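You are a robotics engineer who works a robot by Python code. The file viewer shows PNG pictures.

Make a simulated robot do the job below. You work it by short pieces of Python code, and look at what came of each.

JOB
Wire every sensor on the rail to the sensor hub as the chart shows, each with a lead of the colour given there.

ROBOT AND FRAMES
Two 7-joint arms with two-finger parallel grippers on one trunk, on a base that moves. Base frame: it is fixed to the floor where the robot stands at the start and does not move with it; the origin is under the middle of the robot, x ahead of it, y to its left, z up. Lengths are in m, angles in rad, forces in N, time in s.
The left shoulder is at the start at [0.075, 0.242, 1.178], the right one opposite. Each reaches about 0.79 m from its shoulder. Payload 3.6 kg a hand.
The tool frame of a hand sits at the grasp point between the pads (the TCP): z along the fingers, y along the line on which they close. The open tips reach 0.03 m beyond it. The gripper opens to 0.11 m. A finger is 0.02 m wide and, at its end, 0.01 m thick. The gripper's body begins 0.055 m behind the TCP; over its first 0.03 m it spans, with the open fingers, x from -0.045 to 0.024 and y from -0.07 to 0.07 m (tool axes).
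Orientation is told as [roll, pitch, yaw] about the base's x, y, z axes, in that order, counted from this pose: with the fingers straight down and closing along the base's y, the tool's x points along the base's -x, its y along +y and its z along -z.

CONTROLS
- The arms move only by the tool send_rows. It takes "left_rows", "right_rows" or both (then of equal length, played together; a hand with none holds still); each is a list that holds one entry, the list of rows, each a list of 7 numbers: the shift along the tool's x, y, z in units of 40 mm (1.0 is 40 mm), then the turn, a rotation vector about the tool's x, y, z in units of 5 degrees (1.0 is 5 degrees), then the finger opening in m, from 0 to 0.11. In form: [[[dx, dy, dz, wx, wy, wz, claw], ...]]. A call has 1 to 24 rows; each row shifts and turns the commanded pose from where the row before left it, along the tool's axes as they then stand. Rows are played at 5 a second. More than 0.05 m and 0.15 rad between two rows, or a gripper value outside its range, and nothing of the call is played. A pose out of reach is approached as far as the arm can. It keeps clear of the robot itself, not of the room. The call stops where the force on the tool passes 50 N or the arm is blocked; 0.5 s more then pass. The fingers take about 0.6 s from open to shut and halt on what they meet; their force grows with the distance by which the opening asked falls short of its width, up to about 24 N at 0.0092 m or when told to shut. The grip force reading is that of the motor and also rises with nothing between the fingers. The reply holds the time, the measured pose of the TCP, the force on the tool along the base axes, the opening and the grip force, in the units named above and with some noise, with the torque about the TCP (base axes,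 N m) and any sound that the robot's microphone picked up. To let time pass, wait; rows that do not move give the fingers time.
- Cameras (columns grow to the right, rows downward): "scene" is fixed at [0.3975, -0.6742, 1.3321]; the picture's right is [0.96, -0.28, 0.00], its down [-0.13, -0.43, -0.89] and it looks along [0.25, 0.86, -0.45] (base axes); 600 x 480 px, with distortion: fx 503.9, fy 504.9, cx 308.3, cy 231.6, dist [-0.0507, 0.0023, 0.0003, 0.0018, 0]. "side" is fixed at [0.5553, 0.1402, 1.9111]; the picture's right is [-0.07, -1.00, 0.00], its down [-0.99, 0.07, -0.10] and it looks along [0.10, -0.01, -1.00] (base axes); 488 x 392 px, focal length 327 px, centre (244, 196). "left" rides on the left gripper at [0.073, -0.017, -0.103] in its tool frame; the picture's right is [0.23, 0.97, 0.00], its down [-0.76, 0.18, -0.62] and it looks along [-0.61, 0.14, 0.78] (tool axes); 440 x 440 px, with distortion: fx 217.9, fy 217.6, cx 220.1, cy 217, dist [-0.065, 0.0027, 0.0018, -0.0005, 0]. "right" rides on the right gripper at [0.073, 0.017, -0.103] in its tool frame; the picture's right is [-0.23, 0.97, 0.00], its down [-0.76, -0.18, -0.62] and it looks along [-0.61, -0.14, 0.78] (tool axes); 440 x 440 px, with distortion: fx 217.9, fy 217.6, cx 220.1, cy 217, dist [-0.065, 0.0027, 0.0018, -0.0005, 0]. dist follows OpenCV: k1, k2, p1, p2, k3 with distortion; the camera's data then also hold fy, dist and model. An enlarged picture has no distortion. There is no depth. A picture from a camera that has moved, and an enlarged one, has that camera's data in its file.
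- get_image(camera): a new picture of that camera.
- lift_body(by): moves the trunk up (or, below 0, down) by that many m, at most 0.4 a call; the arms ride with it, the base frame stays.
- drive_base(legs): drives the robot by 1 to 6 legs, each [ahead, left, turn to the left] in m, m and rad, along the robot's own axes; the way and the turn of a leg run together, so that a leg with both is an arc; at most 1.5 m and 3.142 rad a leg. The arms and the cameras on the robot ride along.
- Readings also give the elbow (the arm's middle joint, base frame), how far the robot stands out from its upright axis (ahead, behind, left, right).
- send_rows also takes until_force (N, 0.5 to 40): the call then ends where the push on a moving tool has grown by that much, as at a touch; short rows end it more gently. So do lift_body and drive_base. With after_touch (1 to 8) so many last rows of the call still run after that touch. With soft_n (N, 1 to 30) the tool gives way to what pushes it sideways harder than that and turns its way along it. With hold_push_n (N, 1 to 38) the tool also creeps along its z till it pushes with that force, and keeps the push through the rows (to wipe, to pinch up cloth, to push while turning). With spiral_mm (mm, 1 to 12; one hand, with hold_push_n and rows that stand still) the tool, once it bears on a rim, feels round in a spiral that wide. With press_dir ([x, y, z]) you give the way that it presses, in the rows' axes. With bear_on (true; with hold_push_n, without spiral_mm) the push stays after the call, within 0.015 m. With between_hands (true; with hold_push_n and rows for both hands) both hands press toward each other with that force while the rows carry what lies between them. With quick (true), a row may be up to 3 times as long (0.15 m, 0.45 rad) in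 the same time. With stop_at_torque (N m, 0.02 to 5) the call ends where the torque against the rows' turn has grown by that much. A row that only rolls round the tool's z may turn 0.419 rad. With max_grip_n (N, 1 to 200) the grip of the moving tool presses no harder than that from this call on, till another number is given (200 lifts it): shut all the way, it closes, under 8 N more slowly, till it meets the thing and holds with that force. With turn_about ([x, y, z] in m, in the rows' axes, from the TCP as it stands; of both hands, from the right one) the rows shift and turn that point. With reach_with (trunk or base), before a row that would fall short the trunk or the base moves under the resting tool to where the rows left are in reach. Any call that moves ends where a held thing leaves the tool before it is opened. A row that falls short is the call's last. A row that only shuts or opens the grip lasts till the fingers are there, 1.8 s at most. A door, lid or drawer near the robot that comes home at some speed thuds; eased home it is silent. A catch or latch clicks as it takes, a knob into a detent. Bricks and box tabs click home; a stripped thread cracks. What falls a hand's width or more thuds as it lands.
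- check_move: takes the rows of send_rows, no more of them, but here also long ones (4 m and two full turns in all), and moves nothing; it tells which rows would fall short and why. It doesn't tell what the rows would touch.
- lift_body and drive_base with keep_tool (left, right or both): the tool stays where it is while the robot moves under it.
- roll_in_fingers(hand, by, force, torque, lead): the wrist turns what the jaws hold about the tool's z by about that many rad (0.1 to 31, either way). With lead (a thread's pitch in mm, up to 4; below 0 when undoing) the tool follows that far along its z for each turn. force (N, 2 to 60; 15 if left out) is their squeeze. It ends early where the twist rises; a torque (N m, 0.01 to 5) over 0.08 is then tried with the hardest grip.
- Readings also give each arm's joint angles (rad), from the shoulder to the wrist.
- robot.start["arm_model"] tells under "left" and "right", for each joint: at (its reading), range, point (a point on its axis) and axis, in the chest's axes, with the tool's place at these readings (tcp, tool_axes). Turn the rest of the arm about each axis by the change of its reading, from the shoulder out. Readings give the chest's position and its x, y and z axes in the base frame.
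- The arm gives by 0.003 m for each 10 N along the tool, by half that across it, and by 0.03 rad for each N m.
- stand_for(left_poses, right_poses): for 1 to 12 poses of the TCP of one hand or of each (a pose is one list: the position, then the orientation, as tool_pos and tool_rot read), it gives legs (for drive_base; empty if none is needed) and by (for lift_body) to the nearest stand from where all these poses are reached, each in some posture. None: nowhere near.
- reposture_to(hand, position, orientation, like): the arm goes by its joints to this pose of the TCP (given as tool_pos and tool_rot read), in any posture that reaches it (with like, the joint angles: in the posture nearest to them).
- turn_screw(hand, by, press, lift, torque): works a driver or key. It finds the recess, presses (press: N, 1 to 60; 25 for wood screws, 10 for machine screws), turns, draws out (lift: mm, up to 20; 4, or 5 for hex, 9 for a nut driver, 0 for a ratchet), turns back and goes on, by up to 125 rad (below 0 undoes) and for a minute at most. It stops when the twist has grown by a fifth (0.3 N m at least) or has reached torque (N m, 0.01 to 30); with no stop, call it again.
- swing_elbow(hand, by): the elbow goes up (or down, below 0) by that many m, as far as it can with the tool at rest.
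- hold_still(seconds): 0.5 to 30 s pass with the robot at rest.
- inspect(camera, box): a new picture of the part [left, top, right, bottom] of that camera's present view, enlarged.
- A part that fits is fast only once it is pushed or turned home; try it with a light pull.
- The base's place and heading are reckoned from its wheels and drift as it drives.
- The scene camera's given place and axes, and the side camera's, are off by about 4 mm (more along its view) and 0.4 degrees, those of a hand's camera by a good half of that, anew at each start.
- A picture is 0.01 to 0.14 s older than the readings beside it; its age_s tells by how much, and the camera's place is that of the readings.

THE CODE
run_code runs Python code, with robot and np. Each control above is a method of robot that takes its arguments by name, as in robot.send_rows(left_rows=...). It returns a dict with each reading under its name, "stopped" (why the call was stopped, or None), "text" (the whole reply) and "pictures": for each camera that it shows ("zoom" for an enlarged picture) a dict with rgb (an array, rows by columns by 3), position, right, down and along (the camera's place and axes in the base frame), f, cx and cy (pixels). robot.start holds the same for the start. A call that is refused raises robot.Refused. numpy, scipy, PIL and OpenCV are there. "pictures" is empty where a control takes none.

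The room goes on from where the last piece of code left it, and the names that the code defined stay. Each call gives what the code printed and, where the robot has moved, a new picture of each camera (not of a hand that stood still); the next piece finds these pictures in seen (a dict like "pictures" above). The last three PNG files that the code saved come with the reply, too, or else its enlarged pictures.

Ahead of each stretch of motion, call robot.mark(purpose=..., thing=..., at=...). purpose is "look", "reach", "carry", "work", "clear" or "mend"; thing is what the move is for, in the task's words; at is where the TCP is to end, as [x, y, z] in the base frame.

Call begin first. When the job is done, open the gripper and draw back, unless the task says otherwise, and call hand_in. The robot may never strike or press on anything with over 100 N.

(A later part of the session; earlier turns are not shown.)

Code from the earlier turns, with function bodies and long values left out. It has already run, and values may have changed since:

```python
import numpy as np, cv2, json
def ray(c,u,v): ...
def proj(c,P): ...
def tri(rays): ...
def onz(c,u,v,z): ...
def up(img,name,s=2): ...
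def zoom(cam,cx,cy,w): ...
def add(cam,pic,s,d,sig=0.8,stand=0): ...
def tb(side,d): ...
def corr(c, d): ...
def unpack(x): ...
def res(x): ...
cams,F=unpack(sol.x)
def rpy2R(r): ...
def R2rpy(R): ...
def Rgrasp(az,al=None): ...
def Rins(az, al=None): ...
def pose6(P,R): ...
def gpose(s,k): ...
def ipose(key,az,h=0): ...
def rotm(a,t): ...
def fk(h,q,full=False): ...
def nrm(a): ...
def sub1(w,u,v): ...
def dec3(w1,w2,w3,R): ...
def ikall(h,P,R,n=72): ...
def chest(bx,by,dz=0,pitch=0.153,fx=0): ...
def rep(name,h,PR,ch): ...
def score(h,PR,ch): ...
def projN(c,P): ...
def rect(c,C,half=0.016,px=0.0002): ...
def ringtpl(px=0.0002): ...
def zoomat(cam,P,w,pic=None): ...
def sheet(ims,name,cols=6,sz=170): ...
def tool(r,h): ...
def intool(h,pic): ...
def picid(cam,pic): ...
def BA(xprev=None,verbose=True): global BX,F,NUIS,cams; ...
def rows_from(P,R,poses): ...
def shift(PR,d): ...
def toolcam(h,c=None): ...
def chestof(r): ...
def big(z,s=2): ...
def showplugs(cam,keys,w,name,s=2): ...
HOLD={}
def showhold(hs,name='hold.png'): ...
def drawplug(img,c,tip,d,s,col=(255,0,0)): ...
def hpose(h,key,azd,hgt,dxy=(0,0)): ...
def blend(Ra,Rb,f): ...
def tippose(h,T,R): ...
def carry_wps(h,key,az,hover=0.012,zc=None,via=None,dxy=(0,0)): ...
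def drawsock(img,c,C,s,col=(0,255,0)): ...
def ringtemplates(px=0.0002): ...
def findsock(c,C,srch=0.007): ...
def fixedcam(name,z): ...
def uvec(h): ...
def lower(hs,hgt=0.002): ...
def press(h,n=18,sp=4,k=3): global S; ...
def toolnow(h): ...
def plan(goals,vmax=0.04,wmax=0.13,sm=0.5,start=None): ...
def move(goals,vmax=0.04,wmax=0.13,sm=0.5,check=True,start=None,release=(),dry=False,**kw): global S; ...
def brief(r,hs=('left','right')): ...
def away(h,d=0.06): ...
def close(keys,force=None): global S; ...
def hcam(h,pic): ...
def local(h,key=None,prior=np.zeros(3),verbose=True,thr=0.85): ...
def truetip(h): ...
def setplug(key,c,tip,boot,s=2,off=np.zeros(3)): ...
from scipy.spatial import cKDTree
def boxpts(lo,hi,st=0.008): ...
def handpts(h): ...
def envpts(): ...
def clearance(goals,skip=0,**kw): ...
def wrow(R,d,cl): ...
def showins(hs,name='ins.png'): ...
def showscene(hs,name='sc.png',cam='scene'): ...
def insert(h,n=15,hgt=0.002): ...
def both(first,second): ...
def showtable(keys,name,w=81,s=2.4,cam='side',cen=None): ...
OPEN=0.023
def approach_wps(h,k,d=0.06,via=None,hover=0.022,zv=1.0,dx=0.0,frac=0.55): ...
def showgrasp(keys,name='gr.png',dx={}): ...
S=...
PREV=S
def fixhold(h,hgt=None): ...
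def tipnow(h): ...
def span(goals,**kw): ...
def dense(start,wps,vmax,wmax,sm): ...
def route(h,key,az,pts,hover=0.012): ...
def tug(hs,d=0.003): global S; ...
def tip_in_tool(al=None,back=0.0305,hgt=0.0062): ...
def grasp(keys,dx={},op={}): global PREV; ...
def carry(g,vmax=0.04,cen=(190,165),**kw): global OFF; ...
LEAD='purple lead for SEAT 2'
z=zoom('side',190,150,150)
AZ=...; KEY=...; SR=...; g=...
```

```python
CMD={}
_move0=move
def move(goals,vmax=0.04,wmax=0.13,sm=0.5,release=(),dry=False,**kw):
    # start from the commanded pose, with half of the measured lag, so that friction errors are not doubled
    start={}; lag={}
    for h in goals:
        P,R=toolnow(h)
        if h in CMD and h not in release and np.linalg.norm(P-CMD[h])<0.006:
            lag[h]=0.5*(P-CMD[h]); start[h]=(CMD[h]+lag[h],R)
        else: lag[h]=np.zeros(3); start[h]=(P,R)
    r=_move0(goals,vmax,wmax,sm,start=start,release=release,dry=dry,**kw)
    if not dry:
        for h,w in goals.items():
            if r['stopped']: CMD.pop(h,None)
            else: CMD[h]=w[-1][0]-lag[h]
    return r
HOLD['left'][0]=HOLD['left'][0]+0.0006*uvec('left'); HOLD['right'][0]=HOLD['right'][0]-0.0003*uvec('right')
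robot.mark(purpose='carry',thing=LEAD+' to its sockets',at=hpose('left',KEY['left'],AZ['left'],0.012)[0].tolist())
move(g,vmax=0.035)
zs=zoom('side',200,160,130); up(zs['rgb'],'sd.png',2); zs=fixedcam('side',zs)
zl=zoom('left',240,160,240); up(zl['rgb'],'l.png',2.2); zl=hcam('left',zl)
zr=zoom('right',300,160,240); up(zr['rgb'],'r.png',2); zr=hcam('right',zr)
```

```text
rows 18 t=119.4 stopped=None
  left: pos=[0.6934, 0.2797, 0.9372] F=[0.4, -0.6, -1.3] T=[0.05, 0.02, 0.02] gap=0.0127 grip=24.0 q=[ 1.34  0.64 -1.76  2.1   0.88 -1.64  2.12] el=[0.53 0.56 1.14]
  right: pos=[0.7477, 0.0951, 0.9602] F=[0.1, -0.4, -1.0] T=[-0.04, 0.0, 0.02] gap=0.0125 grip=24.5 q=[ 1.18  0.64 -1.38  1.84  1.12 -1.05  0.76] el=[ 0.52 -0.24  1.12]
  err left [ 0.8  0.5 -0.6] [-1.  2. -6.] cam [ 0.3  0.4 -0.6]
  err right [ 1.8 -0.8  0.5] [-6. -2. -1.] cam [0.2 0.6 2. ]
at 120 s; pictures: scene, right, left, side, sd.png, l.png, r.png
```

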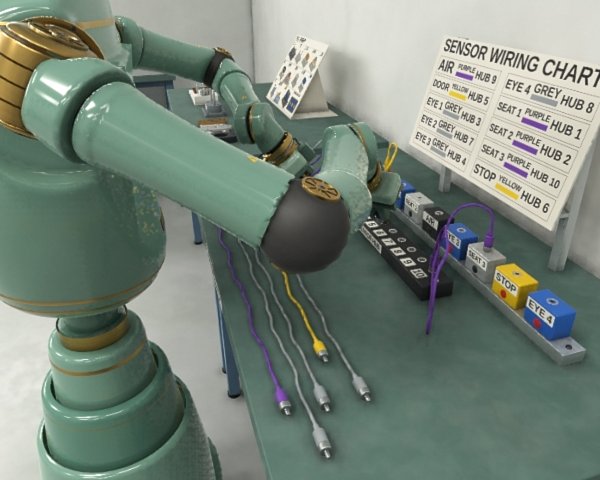

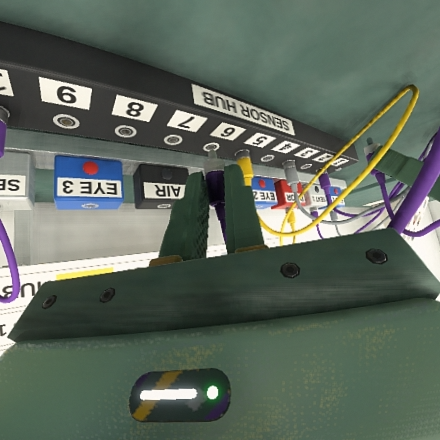

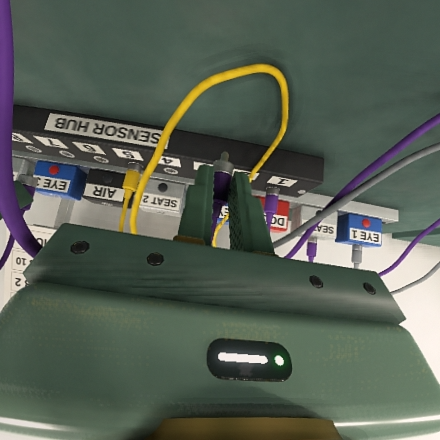

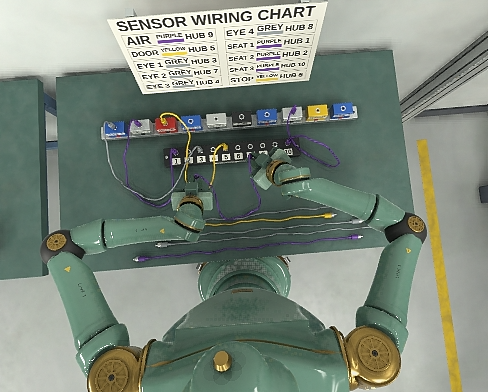

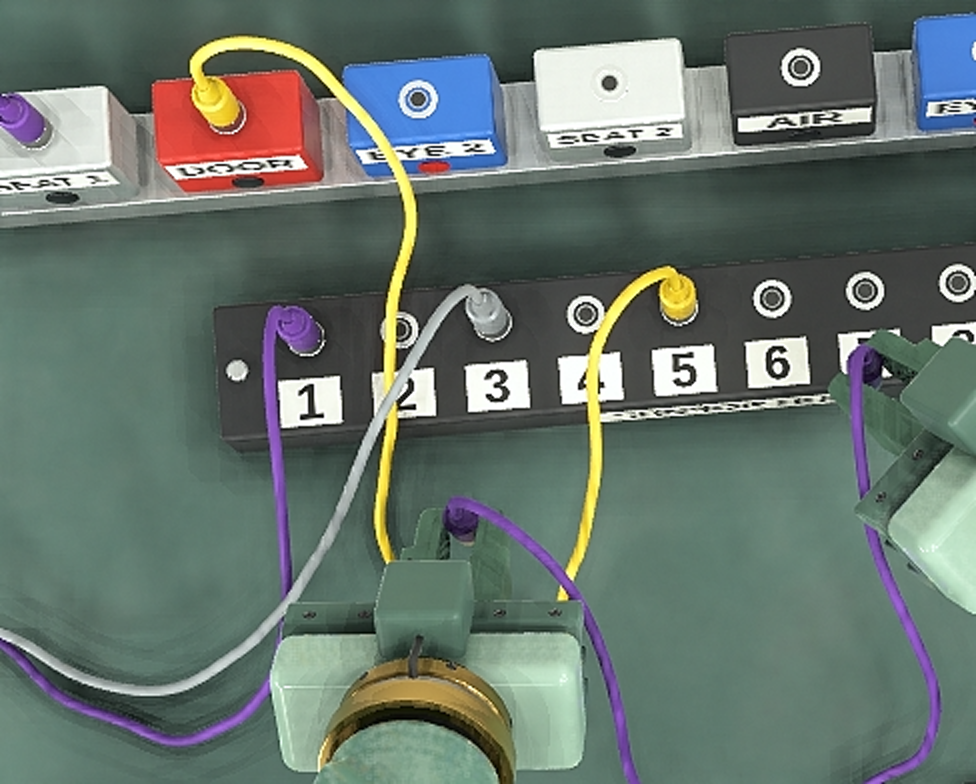

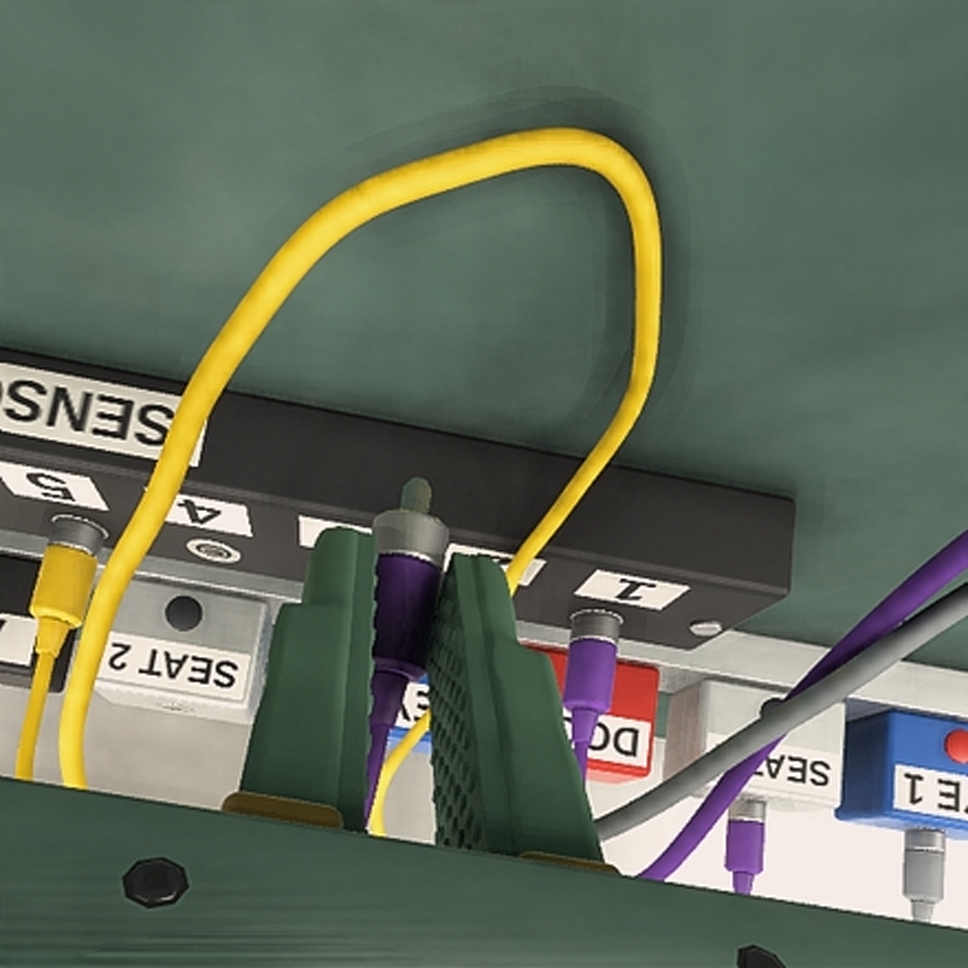

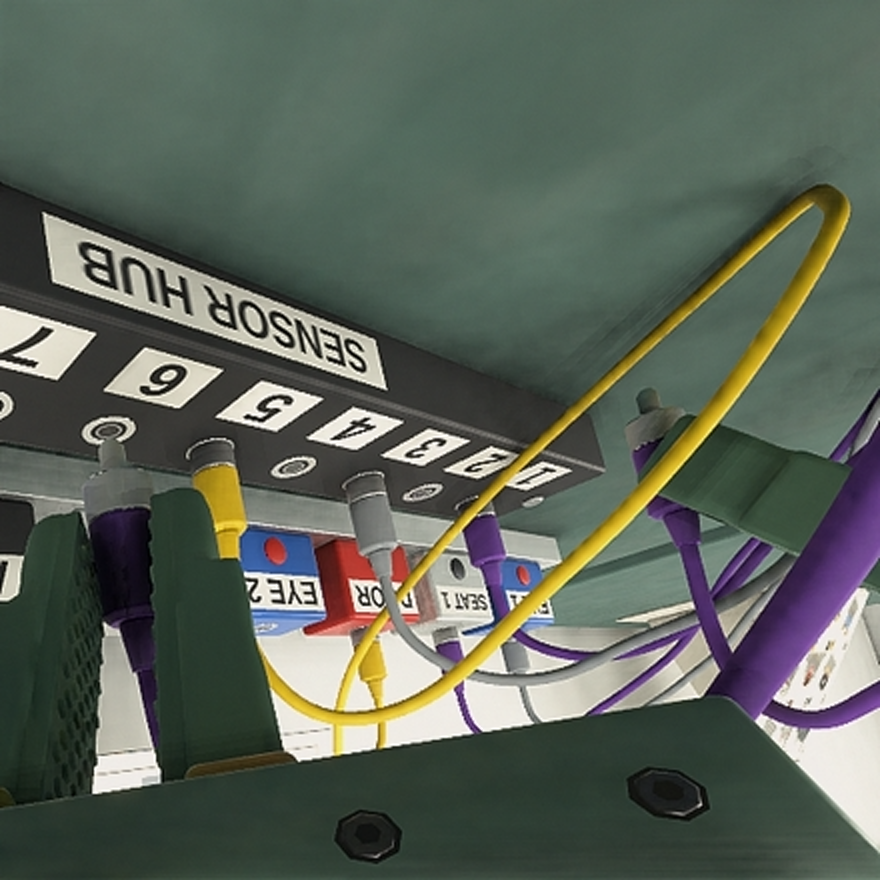

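```python
def curve3d(cA,ptsA,sA,cB,polyB,sB):
    polyB=np.array(polyB,float)/sB; dn=np.vstack([np.linspace(a,b,40) for a,b in zip(polyB[:-1],polyB[1:])]); T=cKDTree(dn)
    for u,v in ptsA:
        o,d=ray(cA,u/sA,v/sA); zs_=np.arange(0.85,1.03,0.0005); P=o+np.outer((zs_-o[2])/d[2],d); e=T.query(projN(cB,P))[0]; i=e.argmin(); print(P[i].round(3),e[i].round(1))
curve3d(zs,[(375,135),(412,220),(398,280),(390,340),(391,380),(391,420),(386,480),(381,530)],2,zr,[(810,200),(700,290),(600,385),(520,460),(470,510),(430,560),(390,610),(355,660),(340,720)],2)
print('grey'); curve3d(zs,[(450,300),(420,350),(390,405),(350,490),(310,570)],2,zr,[(385,590),(400,630),(440,663),(500,680),(560,675),(640,650),(720,610),(790,565)],2)
print(F[('H',2)])
```

```text
[0.864 0.298 0.964] 0.2
[0.836 0.289 0.938] 0.3
[0.817 0.299 0.919] 0.1
[0.796 0.306 0.901] 0.3
[0.781 0.308 0.892] 0.1
[0.766 0.31  0.883] 0.1
[0.743 0.316 0.871] 0.3
[0.723 0.321 0.86 ] 0.2
grey
[0.797 0.273 0.957] 0.2
[0.775 0.284 0.969] 0.3
[0.754 0.297 0.968] 0.4
[0.724 0.316 0.958] 0.6
[0.695 0.336 0.943] 24.6
[0.8056 0.3057 0.8799]
at 120 s; pictures: none, as the robot has not moved
```

```python
g={'left':route('left',KEY['left'],AZ['left'],[([0.755,0.283,0.890],1),([0.783,0.287,0.8845],1),([0.785,0.321,0.8845],1),([0.792,0.308,0.8845],1)],hover=0.0048),
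   'right':route('right',KEY['right'],AZ['right'],[([0.82,0.135,0.938],1),(SR+[-0.012,-0.015,0.024],1)])}
clearance(g,vmax=0.016,sm=0.3)
carry(g,0.016,(200,160),sm=0.3)
z=zoom('left',230,150,170); up(z['rgb'],'sd.png',2)
```

```text
hands [73, 71, 70, 69, 68, 62, 61, 66, 71, 67, 54, 44, 39]
left env [54, 46, 38, 30, 24, 22, 21, 21, 21, 21, 21, 21, 21]
left plugs [74, 63, 52, 41, 30, 19, 13, 16, 10, 7, 11, 13, 12]
left table [58, 57, 57, 56, 54, 52, 51, 51, 51, 51, 51, 51, 51]
right env [55, 59, 64, 68, 60, 52, 46, 41, 40, 40, 37, 31, 28]
right plugs [70, 61, 55, 52, 49, 43, 39, 41, 48, 56, 62, 63, 64]
right table [84, 89, 94, 99, 104, 104, 105, 105, 105, 106, 102, 97, 94]
rows 13 t=123.0 stopped=None
  left: pos=[0.783, 0.3066, 0.9306] F=[-1.1, 1.1, -0.5] T=[0.01, -0.02, 0.01] gap=0.0127 grip=23.7 q=[ 1.39  0.62 -1.75  1.78  0.86 -1.3   1.83] el=[0.54 0.56 1.16]
  right: pos=[0.8821, 0.1924, 0.9727] F=[-0.1, 0.1, 0.2] T=[0.04, -0.02, 0.0] gap=0.0125 grip=23.1 q=[ 1.32  0.12 -1.32  0.97  1.38 -0.93  0.29] el=[ 0.57 -0.09  1.13]
  err left [-0.8 -0.3  1.1] [-0. -1.  3.] cam [-0.1 -0.4  1.2]
  err right [ 1.  -0.6  0.2] [-0. -3.  1.] cam [-0.1  1.  -0.5]
left [(('H', 2), 0.96), (('H', 4), 0.95)] 
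   off [ 0.3 -0.5 -1.   0.  -0.   0.4] +- [0.3 0.1 0.2] res 0.2 true tip-socket [-0.3 -0.7  4.9]
right [(('S', 4), 0.96), (('S', 5), 0.91), (('S', 6), 0.98)] 
   off [-0.2 -0.  -1.3  0.4  0.   0.7] +- [0.1 0.1 0.1] res 0.6 true tip-socket [ 0.7 -0.3 10.8]
at 123 s; pictures: scene, right, left, side, ins.png, sc.png, sd.png
```

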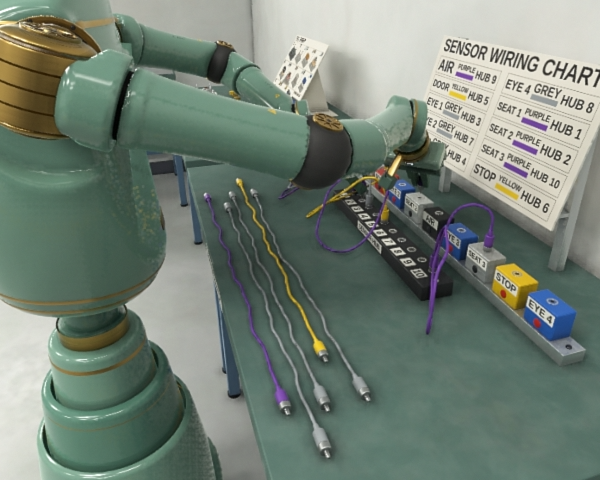

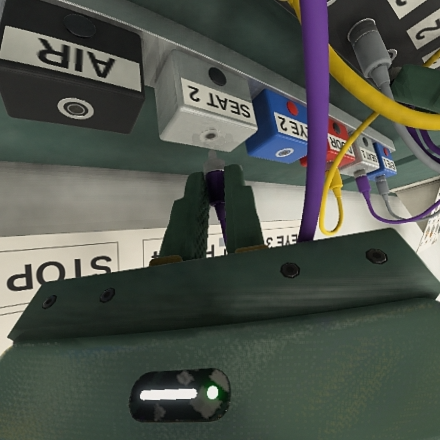

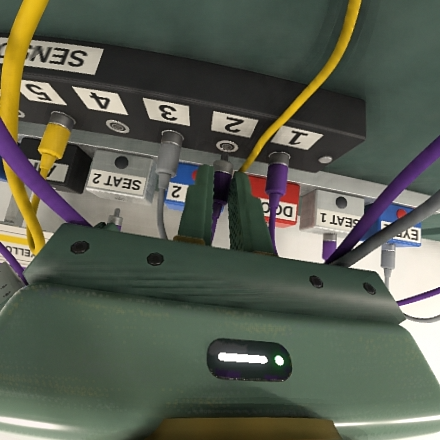

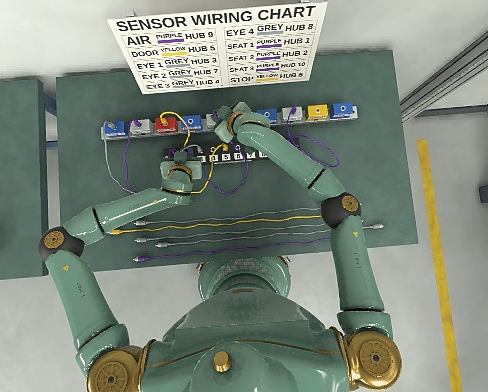

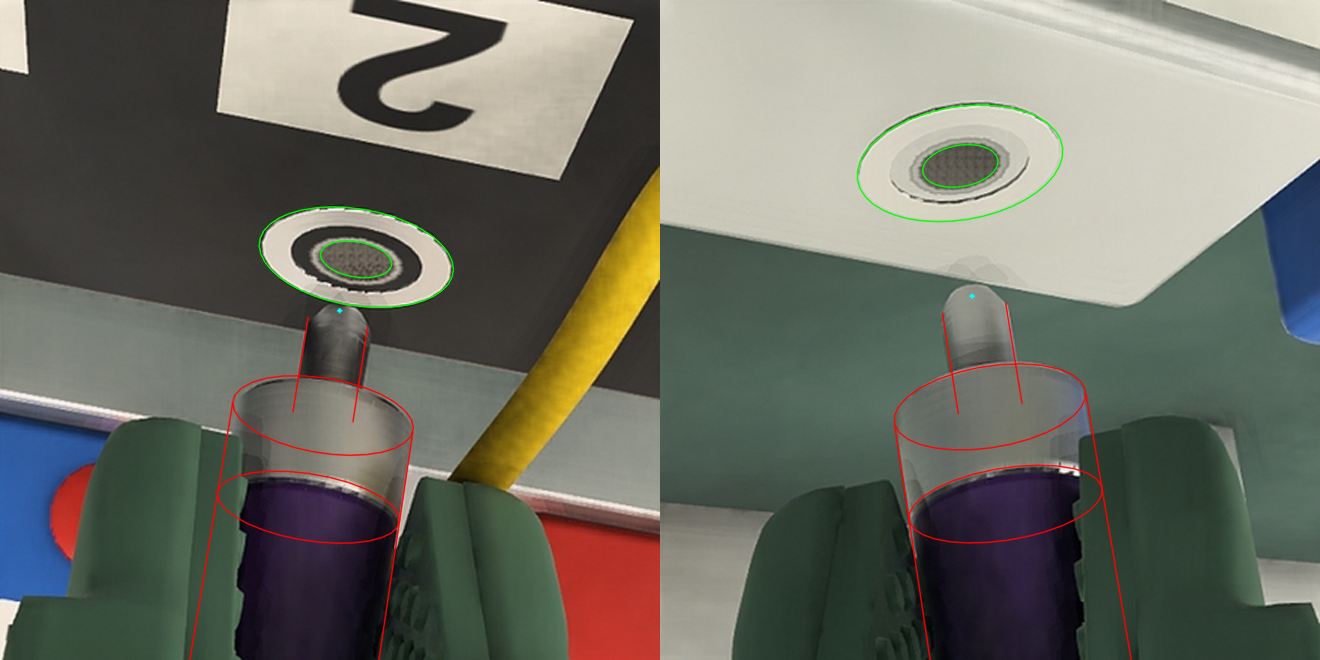

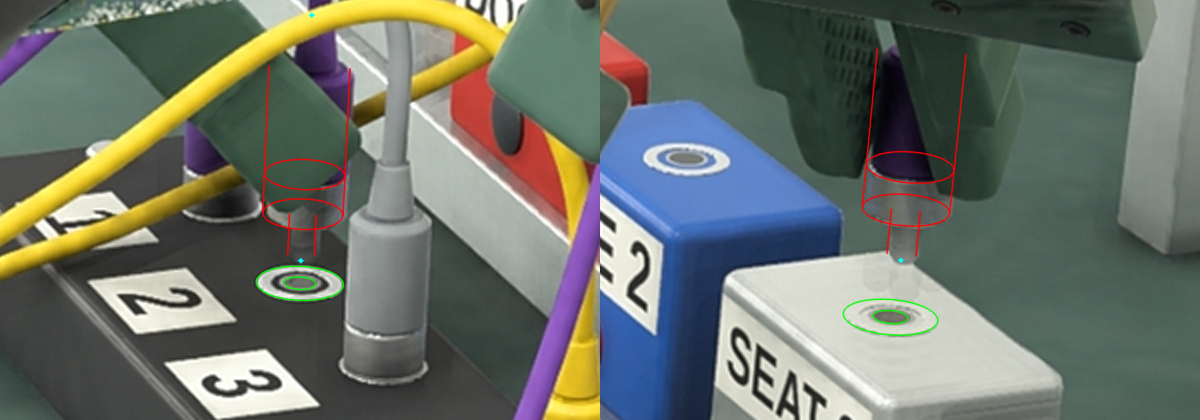

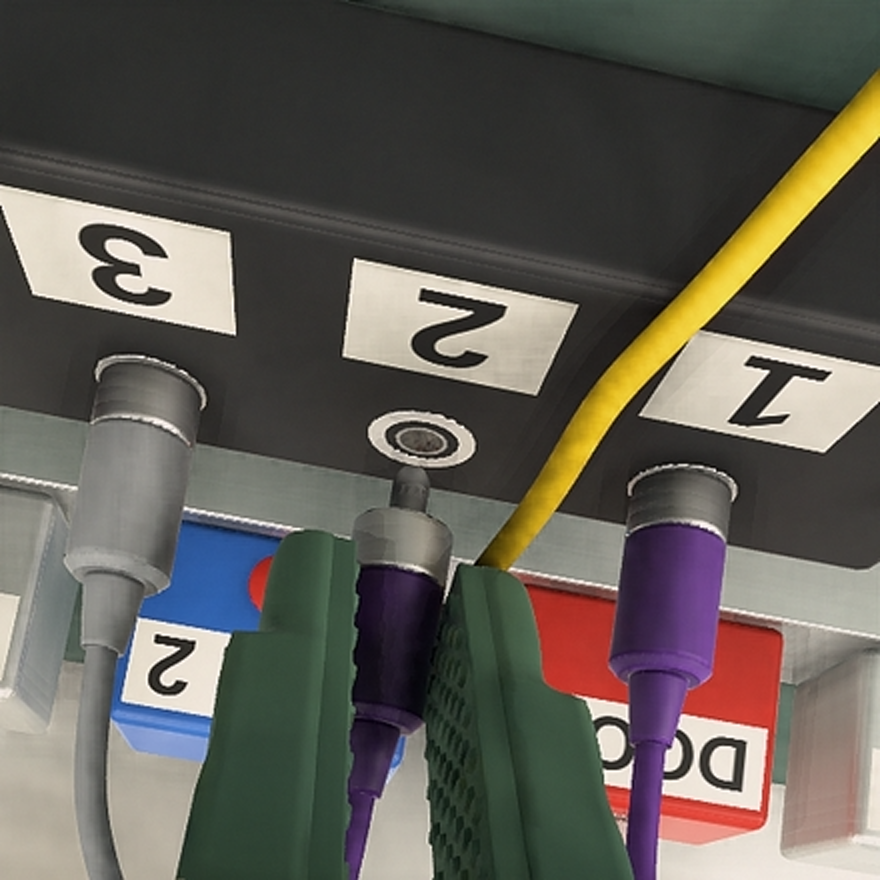

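```python
_press0=press
def press(h,n=15,sp=4,k=3):
    CMD.pop(h,None); _press0(h,n,sp,k)
print(both('left','right'))
showins(['left','right'])
cR=showtable([('R',k) for k in range(6,11)],'R.png')
cL=showtable([('L',k) for k in range(6,11)],'L.png')
```

```text
rows 1 t=123.5 stopped=None
  left: pos=[0.7836, 0.3064, 0.9272] F=[0.4, -0.4, -0.4] T=[0.01, -0.02, 0.0] gap=0.0127 grip=24.2 q=[ 1.39  0.62 -1.75  1.78  0.85 -1.29  1.83] el=[0.54 0.56 1.16]
  err left [ 0.1 -0.9 -0.5] [-0. -1.  3.] cam [ 1.  -0.8  0.7]
  before press [ 0.3 -0.9  1.8]
t=136.4 stopped=stopped in row 3 (left hand): it sank and bears again, or is held from two sides; the commanded pose is now the measured one
  left: pos=[0.7826, 0.3072, 0.9147] F=[-1.8, -0.5, -2.2] T=[0.0, 0.08, -0.01] gap=0.0127 grip=23.4 q=[ 1.33  0.64 -1.72  1.77  0.78 -1.24  1.77] el=[0.52 0.56 1.15]
  the left tool went since the first touch: [-0.0006, 0.0014, -0.0072]
  heard: snap
   left tip-socket [ -0.3  -0.9 -10.6]
right [(('S', 4), 0.96), (('S', 5), 0.92), (('S', 6), 0.97)] 
   off [-0.1 -0.  -1.3 -0.8 -0.   1.4] +- [0.1 0.1 0.1] res 0.5 true tip-socket [ 0.6 -0.6 11.1]
rows 2 t=137.4 stopped=None
  right: pos=[0.8816, 0.1919, 0.9634] F=[0.9, 0.0, -0.4] T=[0.01, -0.05, -0.01] gap=0.0125 grip=24.1 q=[ 1.3   0.11 -1.32  0.95  1.37 -0.91  0.27] el=[ 0.57 -0.09  1.13]
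  err right [ 0.4 -1.2 -0.4] [-2. -1.  1.] cam [ 1.7 -0.4 -0.5]
  before press [ 0.8 -1.1  1.6]
t=140.8 stopped=stopped in row 3 (right hand): it sank and bears again, or is held from two sides; the commanded pose is now the measured one
  right: pos=[0.8814, 0.1922, 0.952] F=[-0.6, -0.8, 1.3] T=[-0.02, 0.02, -0.01] gap=0.0125 grip=23.7 q=[ 1.27  0.11 -1.31  0.94  1.36 -0.85  0.21] el=[ 0.57 -0.09  1.12]
  the right tool went since the first touch: [-0.0006, -0.0007, -0.0073]
  heard: snap
   right tip-socket [ 0.7  0.5 -9.2]
t=141.4 stopped=None
  left: pos=[0.7828, 0.3073, 0.9149] F=[-2.2, -1.9, -5.0] T=[-0.07, 0.21, -0.03] gap=0.0127 grip=24.0 q=[ 1.34  0.64 -1.72  1.77  0.79 -1.23  1.77] el=[0.53 0.57 1.15]
  right: pos=[0.8817, 0.1923, 0.9522] F=[-2.2, -0.6, -4.8] T=[-0.09, 0.15, 0.06] gap=0.0125 grip=24.4 q=[ 1.27  0.11 -1.31  0.94  1.37 -0.86  0.21] el=[ 0.57 -0.09  1.12]
  rose left [0.3 0.1 0.2]
  rose right [0.3 0.1 0.2]
True
at 141 s; pictures: scene, right, left, side, ins.png, R.png, L.png
```

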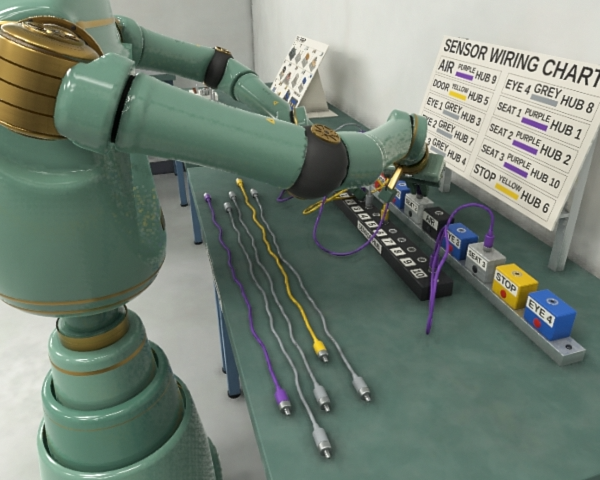

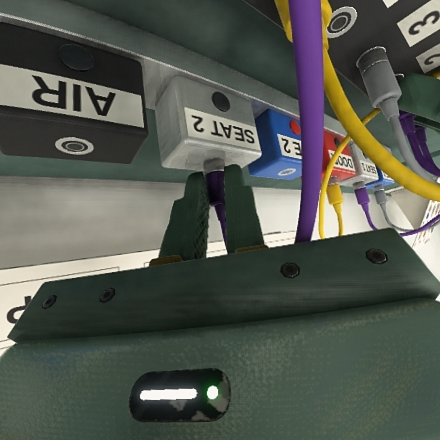

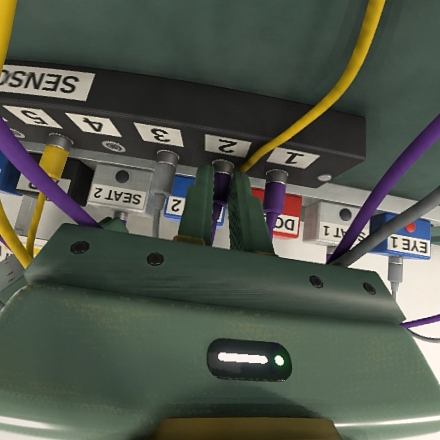

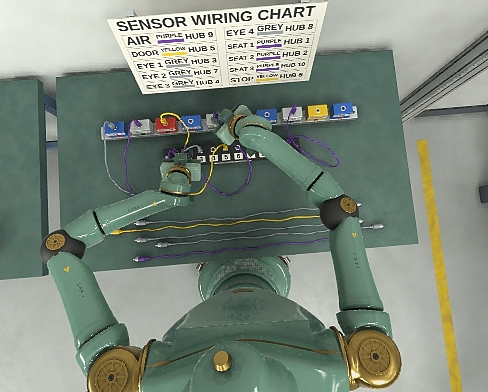

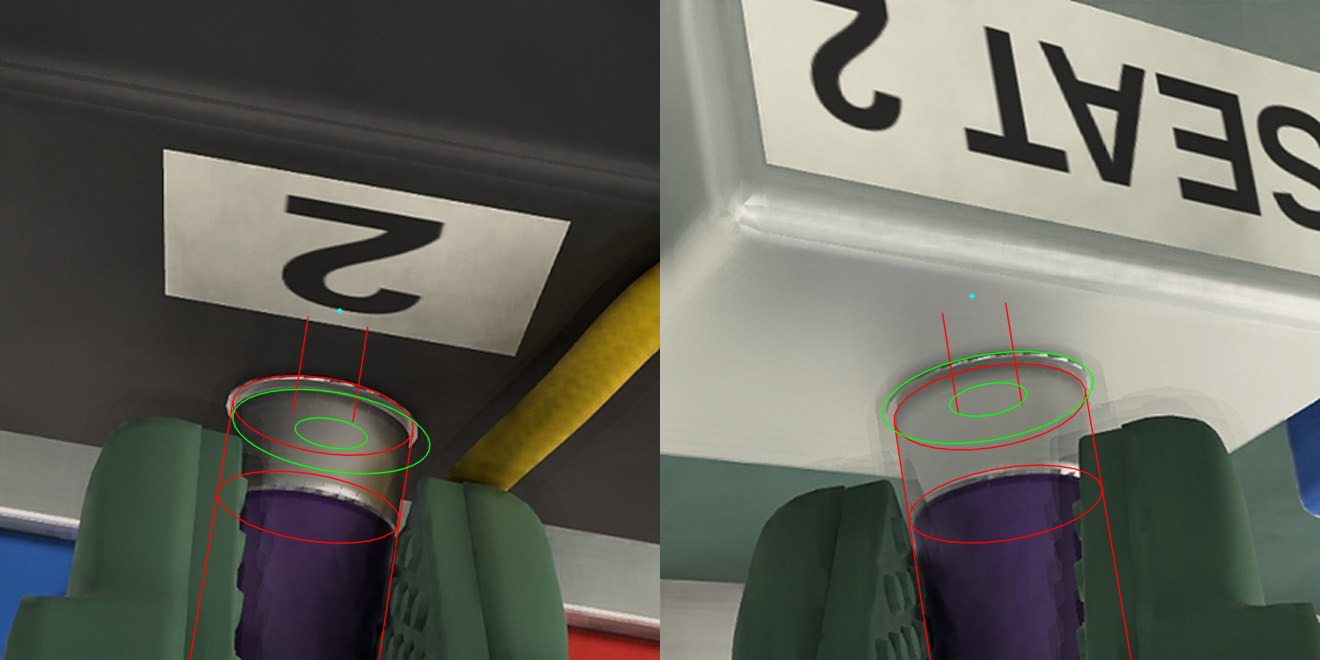

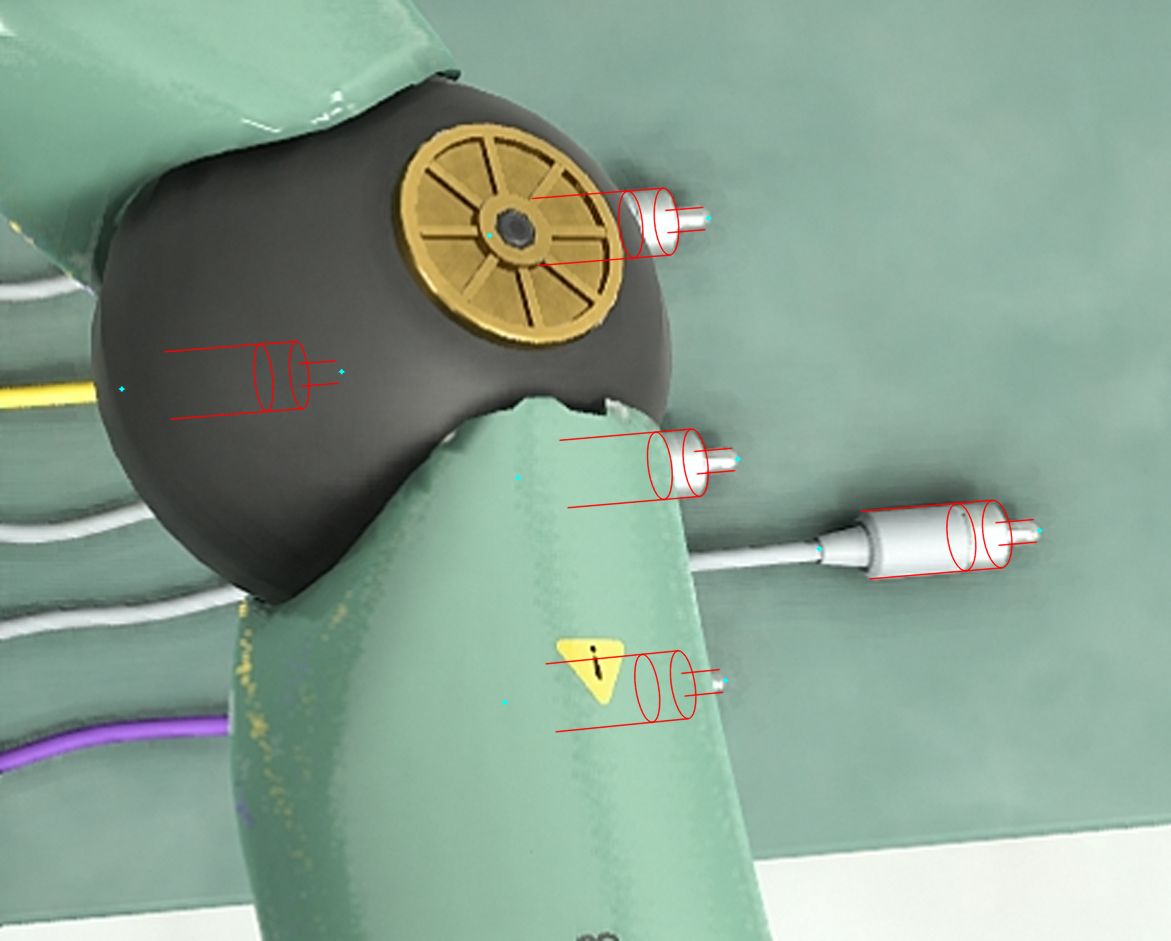

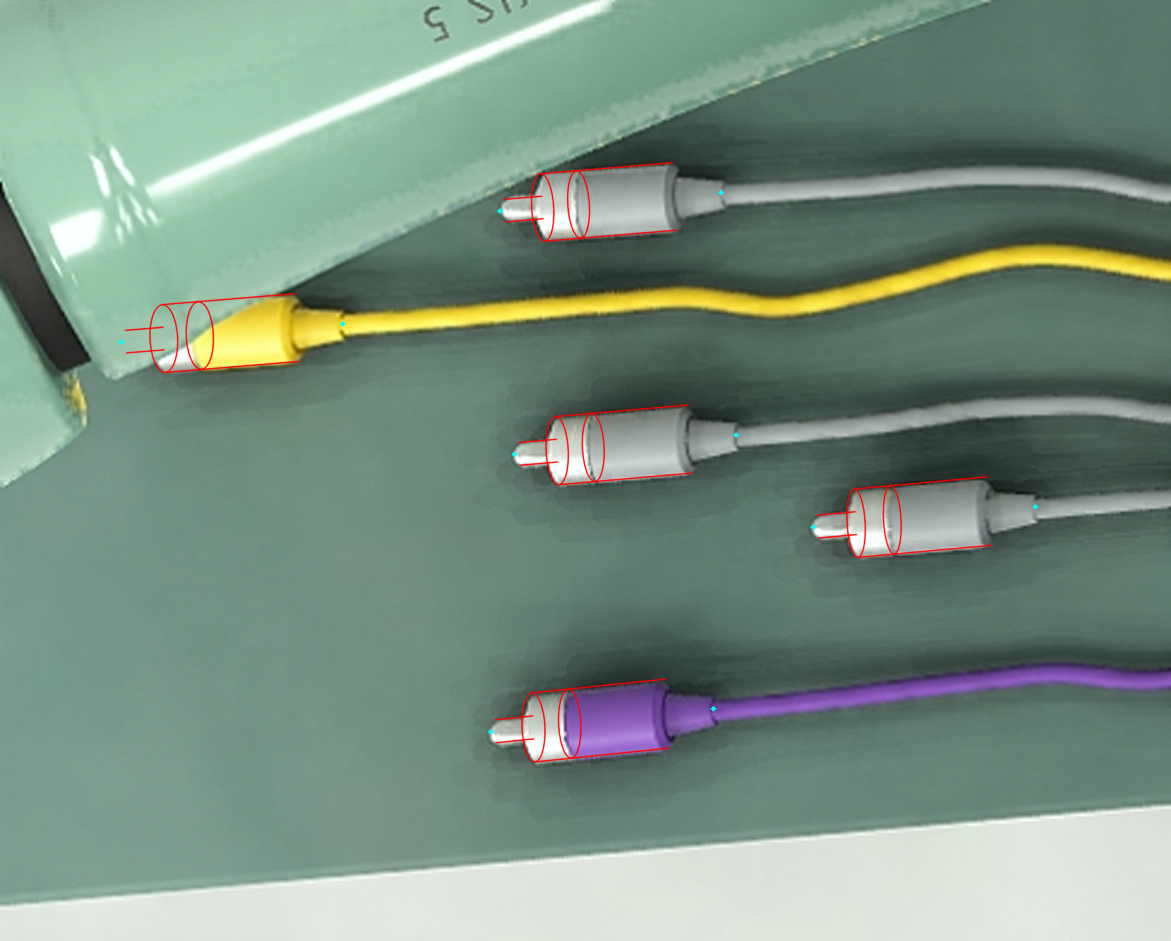

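```python
LEAD='grey lead for EYE 4'
DX={'left':0.0035}
g={'left':approach_wps('left',('L',6),0.08,via=(0.65,0.37),zv=1.0,frac=0.5,dx=DX['left']),'right':approach_wps('right',('R',6),0.09,via=(0.69,-0.02),zv=1.04,frac=0.45)}
clearance(g)
robot.mark(purpose='clear',thing='purple lead in SEAT 2 and hub 2; on to the '+LEAD,at=g['left'][-1][0].tolist())
move(g,release=('left','right'))
cs=showgrasp({'left':('L',6),'right':('R',6)},dx=DX)
z=zoom('side',230,155,170); up(z['rgb'],'sd.png',2.2)
```

```text
hands [55, 76, 94, 113, 130, 148, 169, 190, 212, 236, 249, 241, 232, 225, 217, 212, 210, 210, 217, 227, 233]
left env [22, 49, 69, 78, 86, 94, 101, 108, 116, 123, 129, 130, 131, 134, 139, 145, 137, 129, 119, 107, 101]
left plugs [5, 36, 59, 69, 79, 88, 98, 108, 119, 130, 139, 146, 153, 155, 148, 142, 138, 137, 137, 134, 132]
left table [52, 79, 94, 97, 99, 101, 103, 106, 109, 113, 112, 106, 99, 92, 86, 80, 75, 70, 58, 35, 23]
right env [22, 46, 68, 83, 96, 114, 118, 125, 132, 138, 135, 130, 129, 133, 141, 150, 142, 138, 133, 125, 120]
right plugs [4, 29, 61, 78, 95, 109, 100, 102, 113, 124, 130, 136, 147, 159, 154, 154, 157, 162, 161, 156, 154]
right table [87, 112, 132, 140, 142, 144, 147, 150, 153, 154, 148, 136, 124, 113, 103, 92, 83, 72, 56, 34, 23]
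rows 22 t=147.8 stopped=None
  left: pos=[0.5917, 0.448, 0.903] F=[-0.4, 1.4, 0.2] T=[-0.02, 0.0, 0.0] gap=0.0229 grip=0.1 q=[ 1.61  0.51 -2.23  1.93  2.02 -2.26  0.81] el=[0.56 0.53 1.2 ]
  right: pos=[0.6008, -0.1957, 0.8965] F=[0.1, 0.5, 0.0] T=[-0.03, 0.0, 0.03] gap=0.0226 grip=0.0 q=[ 1.51  0.77 -2.12  1.95  1.83 -2.32  0.64] el=[ 0.52 -0.28  1.19]
  err left [-0.7 -0.3  3. ] [ 2. -7.  0.] cam [0.7 0.9 2.3]
  err right [ 0.1 -1.3 -3.5] [ 4. -8. -2.] cam [-0.5 -0.1 -3.6]
at 148 s; pictures: scene, right, left, side, gr.png, sd.png
```

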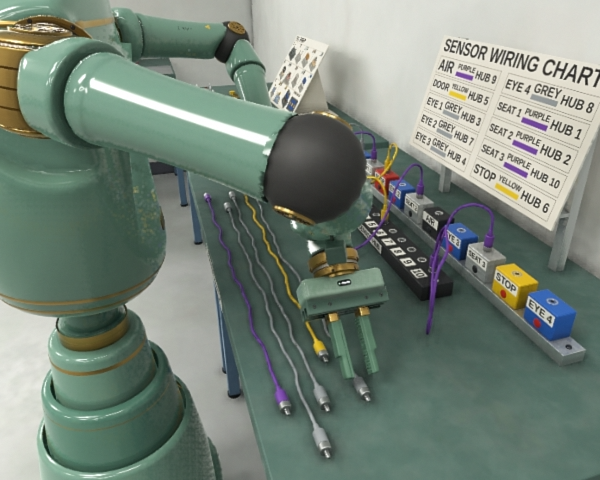

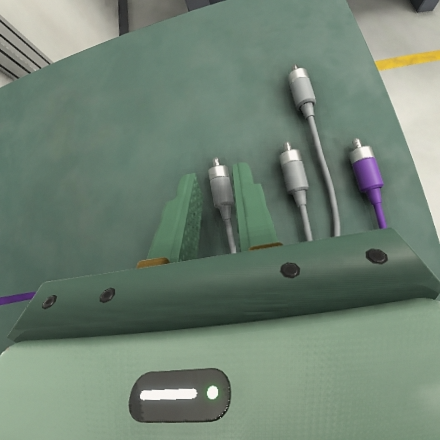

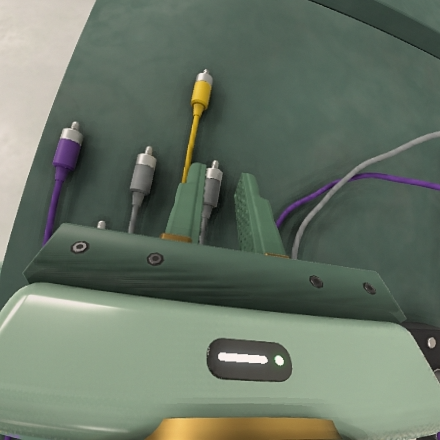

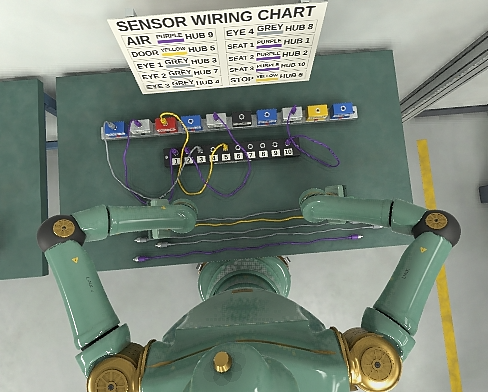

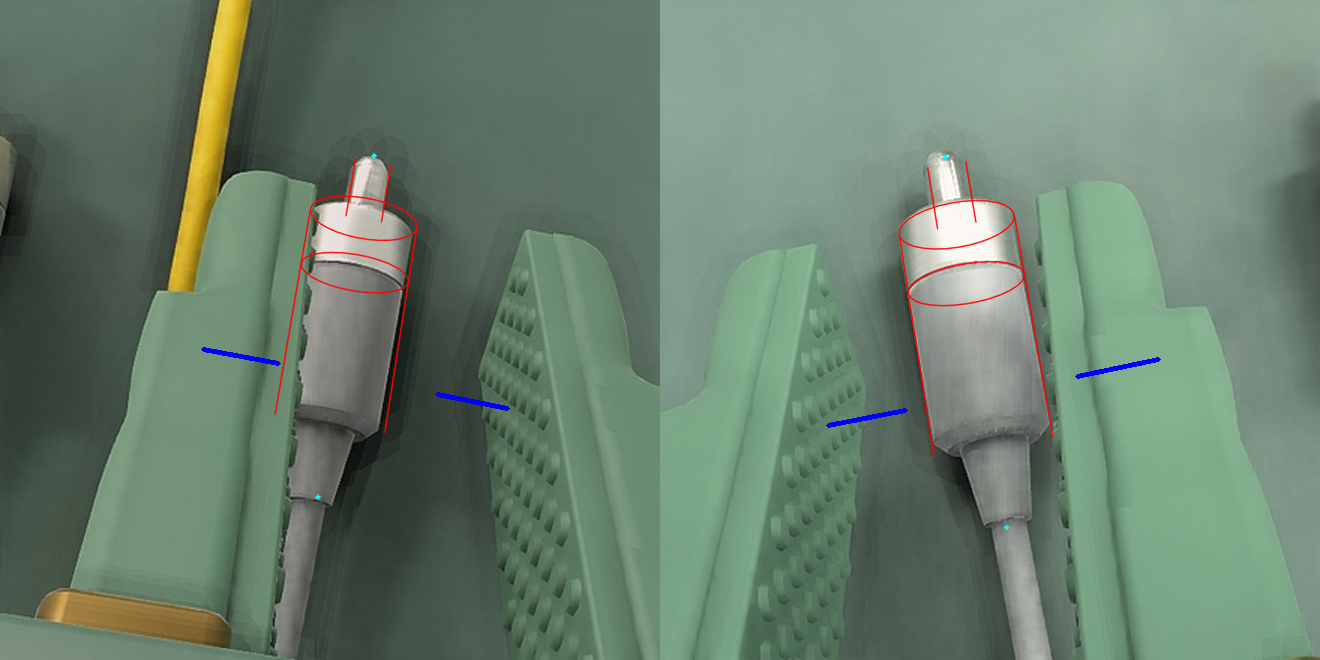

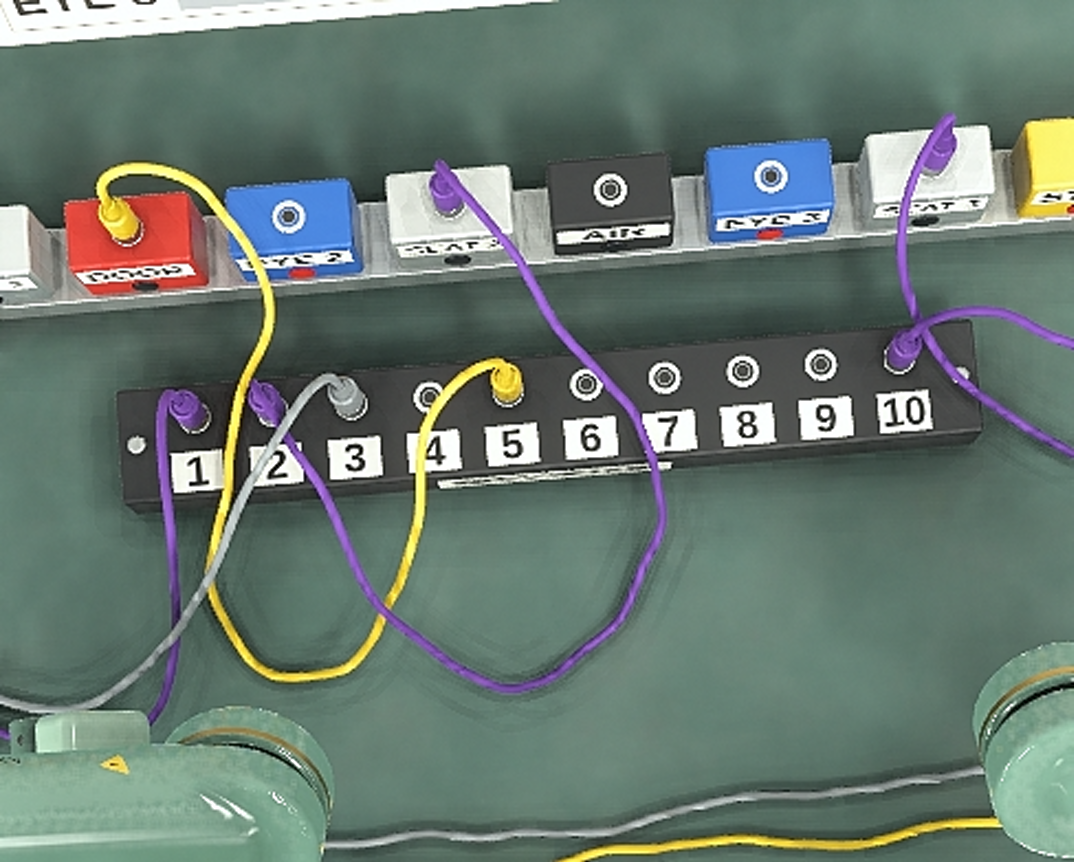

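```python
def grasp(keys,dx={},op={}):
    global PREV,S
    robot.mark(purpose='reach',thing='both plugs of the '+LEAD,at=gpose(*list(keys.values())[0])[0].tolist())
    move({h:[(*shift(gpose(*k),[dx.get(h,0),0,-0.0006 if h=='left' else 0.0]),op.get(h,OPEN))] for h,k in keys.items()},vmax=0.012,check=False)
    PREV=S
    if S['stopped'] or any(S[h+'_wrist_force'][2]>4 and S[h+'_tool_pos'][2]>0.8795 or S[h+'_wrist_force'][2]>10 for h in keys): print('CONTACT'); return False
    if any(S[h+'_tool_pos'][2]>0.8788 for h in keys):
        rows={}
        for h in keys:
            dz=min(0,0.8776-S[h+'_tool_pos'][2]); rows[h+'_rows']=[[wrow(tool(S,h)[1],[0,0,dz],0.0195)]]; CMD[h]=CMD[h]+[0,0,dz]
        S=robot.send_rows(**rows); PREV=S; brief(S)
    close(keys)
    for h in keys: fixhold(h,0.0069 if S[h+'_wrist_force'][2]>1.8 else None)
    showhold(list(keys)); return all(0.0118<S[h+'_finger_gap']<0.0135 for h in keys)
if grasp({'left':('L',6),'right':('R',6)},dx={'left':0.003}):
    AZ={'left':-35,'right':25}; KEY={'left':('H',8),'right':('S',10)}
    TL,TR=tipnow('left'),tipnow('right'); SL,SR=F[KEY['left']],F[KEY['right']]
    g={'left':route('left',KEY['left'],AZ['left'],[(TL+[0,-0.015,0.035],0.03),([0.60,0.36,0.905],0.35),([0.63,0.16,0.905],0.8),([0.70,0.075,0.905],1),(SL+[-0.035,0,0.022],1)]),
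       'right':route('right',KEY['right'],AZ['right'],[(TR+[0,0.008,0.035],0.03),([0.62,-0.225,0.905],0.45,4),([0.68,-0.225,0.92],0.8,3.5),([0.79,-0.225,0.94],1),(SR+[-0.02,-0.008,0.025],1)])}
    clearance(g,vmax=0.036); span(g,vmax=0.036); move(g,vmax=0.036,dry=True)
```

```text
rows 4 t=148.8 stopped=None
  left: pos=[0.5928, 0.4501, 0.8772] F=[-1.1, 0.5, 2.4] T=[0.03, 0.0, 0.04] gap=0.0226 grip=0.0 q=[ 1.53  0.51 -2.21  1.86  1.96 -2.25  0.78] el=[0.56 0.53 1.18]
  right: pos=[0.5998, -0.1948, 0.878] F=[-0.5, -0.4, -0.4] T=[-0.02, 0.03, -0.02] gap=0.023 grip=0.1 q=[ 1.46  0.75 -2.11  1.9   1.77 -2.28  0.6 ] el=[ 0.52 -0.28  1.17]
  err left [ 1.  -0.2 -0.2] [6. 2. 3.] cam [ 0.5 -0.2  0.7]
  err right [-1.   1.6  0. ] [ 2.  1. -4.] cam [-1.7  0.6  1. ]
t=149.4 stopped=None
  left: pos=[0.5932, 0.4499, 0.8773] F=[1.0, -0.3, 1.7] T=[0.06, -0.01, 0.01] gap=0.0129 grip=23.9 q=[ 1.52  0.52 -2.2   1.86  1.96 -2.25  0.77] el=[0.55 0.53 1.18]
  right: pos=[0.6024, -0.1945, 0.8774] F=[0.0, 0.0, 3.3] T=[-0.04, -0.03, 0.02] gap=0.0124 grip=23.8 q=[ 1.46  0.75 -2.11  1.9   1.77 -2.28  0.61] el=[ 0.52 -0.27  1.17]
left tip in tool [ 0.0161 -0.0041  0.0479] dir [0.6667 0.0016 0.7453]
right tip in tool [0.0169 0.0002 0.0491] dir [ 0.6704 -0.0025  0.742 ]
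left hgt 6.9 axial shift -2.1 edge -24.1
right hgt 6.9 axial shift -1.2 edge -18.2
hands [230, 230, 239, 252, 268, 285, 301, 317, 323, 313, 298, 280, 265, 252, 242, 230, 218, 207, 199, 194]
left env [98, 109, 117, 126, 135, 140, 138, 135, 132, 129, 126, 123, 116, 99, 82, 63, 42, 36, 31, 27]
left plugs [130, 131, 130, 133, 138, 145, 149, 153, 156, 160, 157, 152, 145, 133, 125, 117, 92, 66, 50, 43]
left table [16, 36, 42, 47, 52, 58, 61, 63, 65, 65, 66, 68, 69, 69, 70, 70, 69, 66, 61, 57]
right env [118, 132, 144, 158, 171, 180, 191, 194, 192, 186, 181, 178, 172, 143, 113, 87, 63, 43, 35, 30]
right plugs [152, 162, 174, 187, 200, 209, 217, 225, 233, 235, 228, 222, 212, 199, 191, 187, 165, 147, 137, 133]
right table [18, 36, 41, 45, 50, 55, 61, 66, 71, 74, 78, 83, 88, 95, 102, 107, 108, 107, 101, 96]
span0 0.638 [0.626, 0.605, 0.582, 0.558, 0.535, 0.512, 0.488, 0.463, 0.441, 0.419, 0.398, 0.378, 0.359, 0.343, 0.327, 0.313, 0.301, 0.289, 0.281, 0.277]
20 every row is in reach
at 149 s; pictures: scene, right, left, side, hold.png
```

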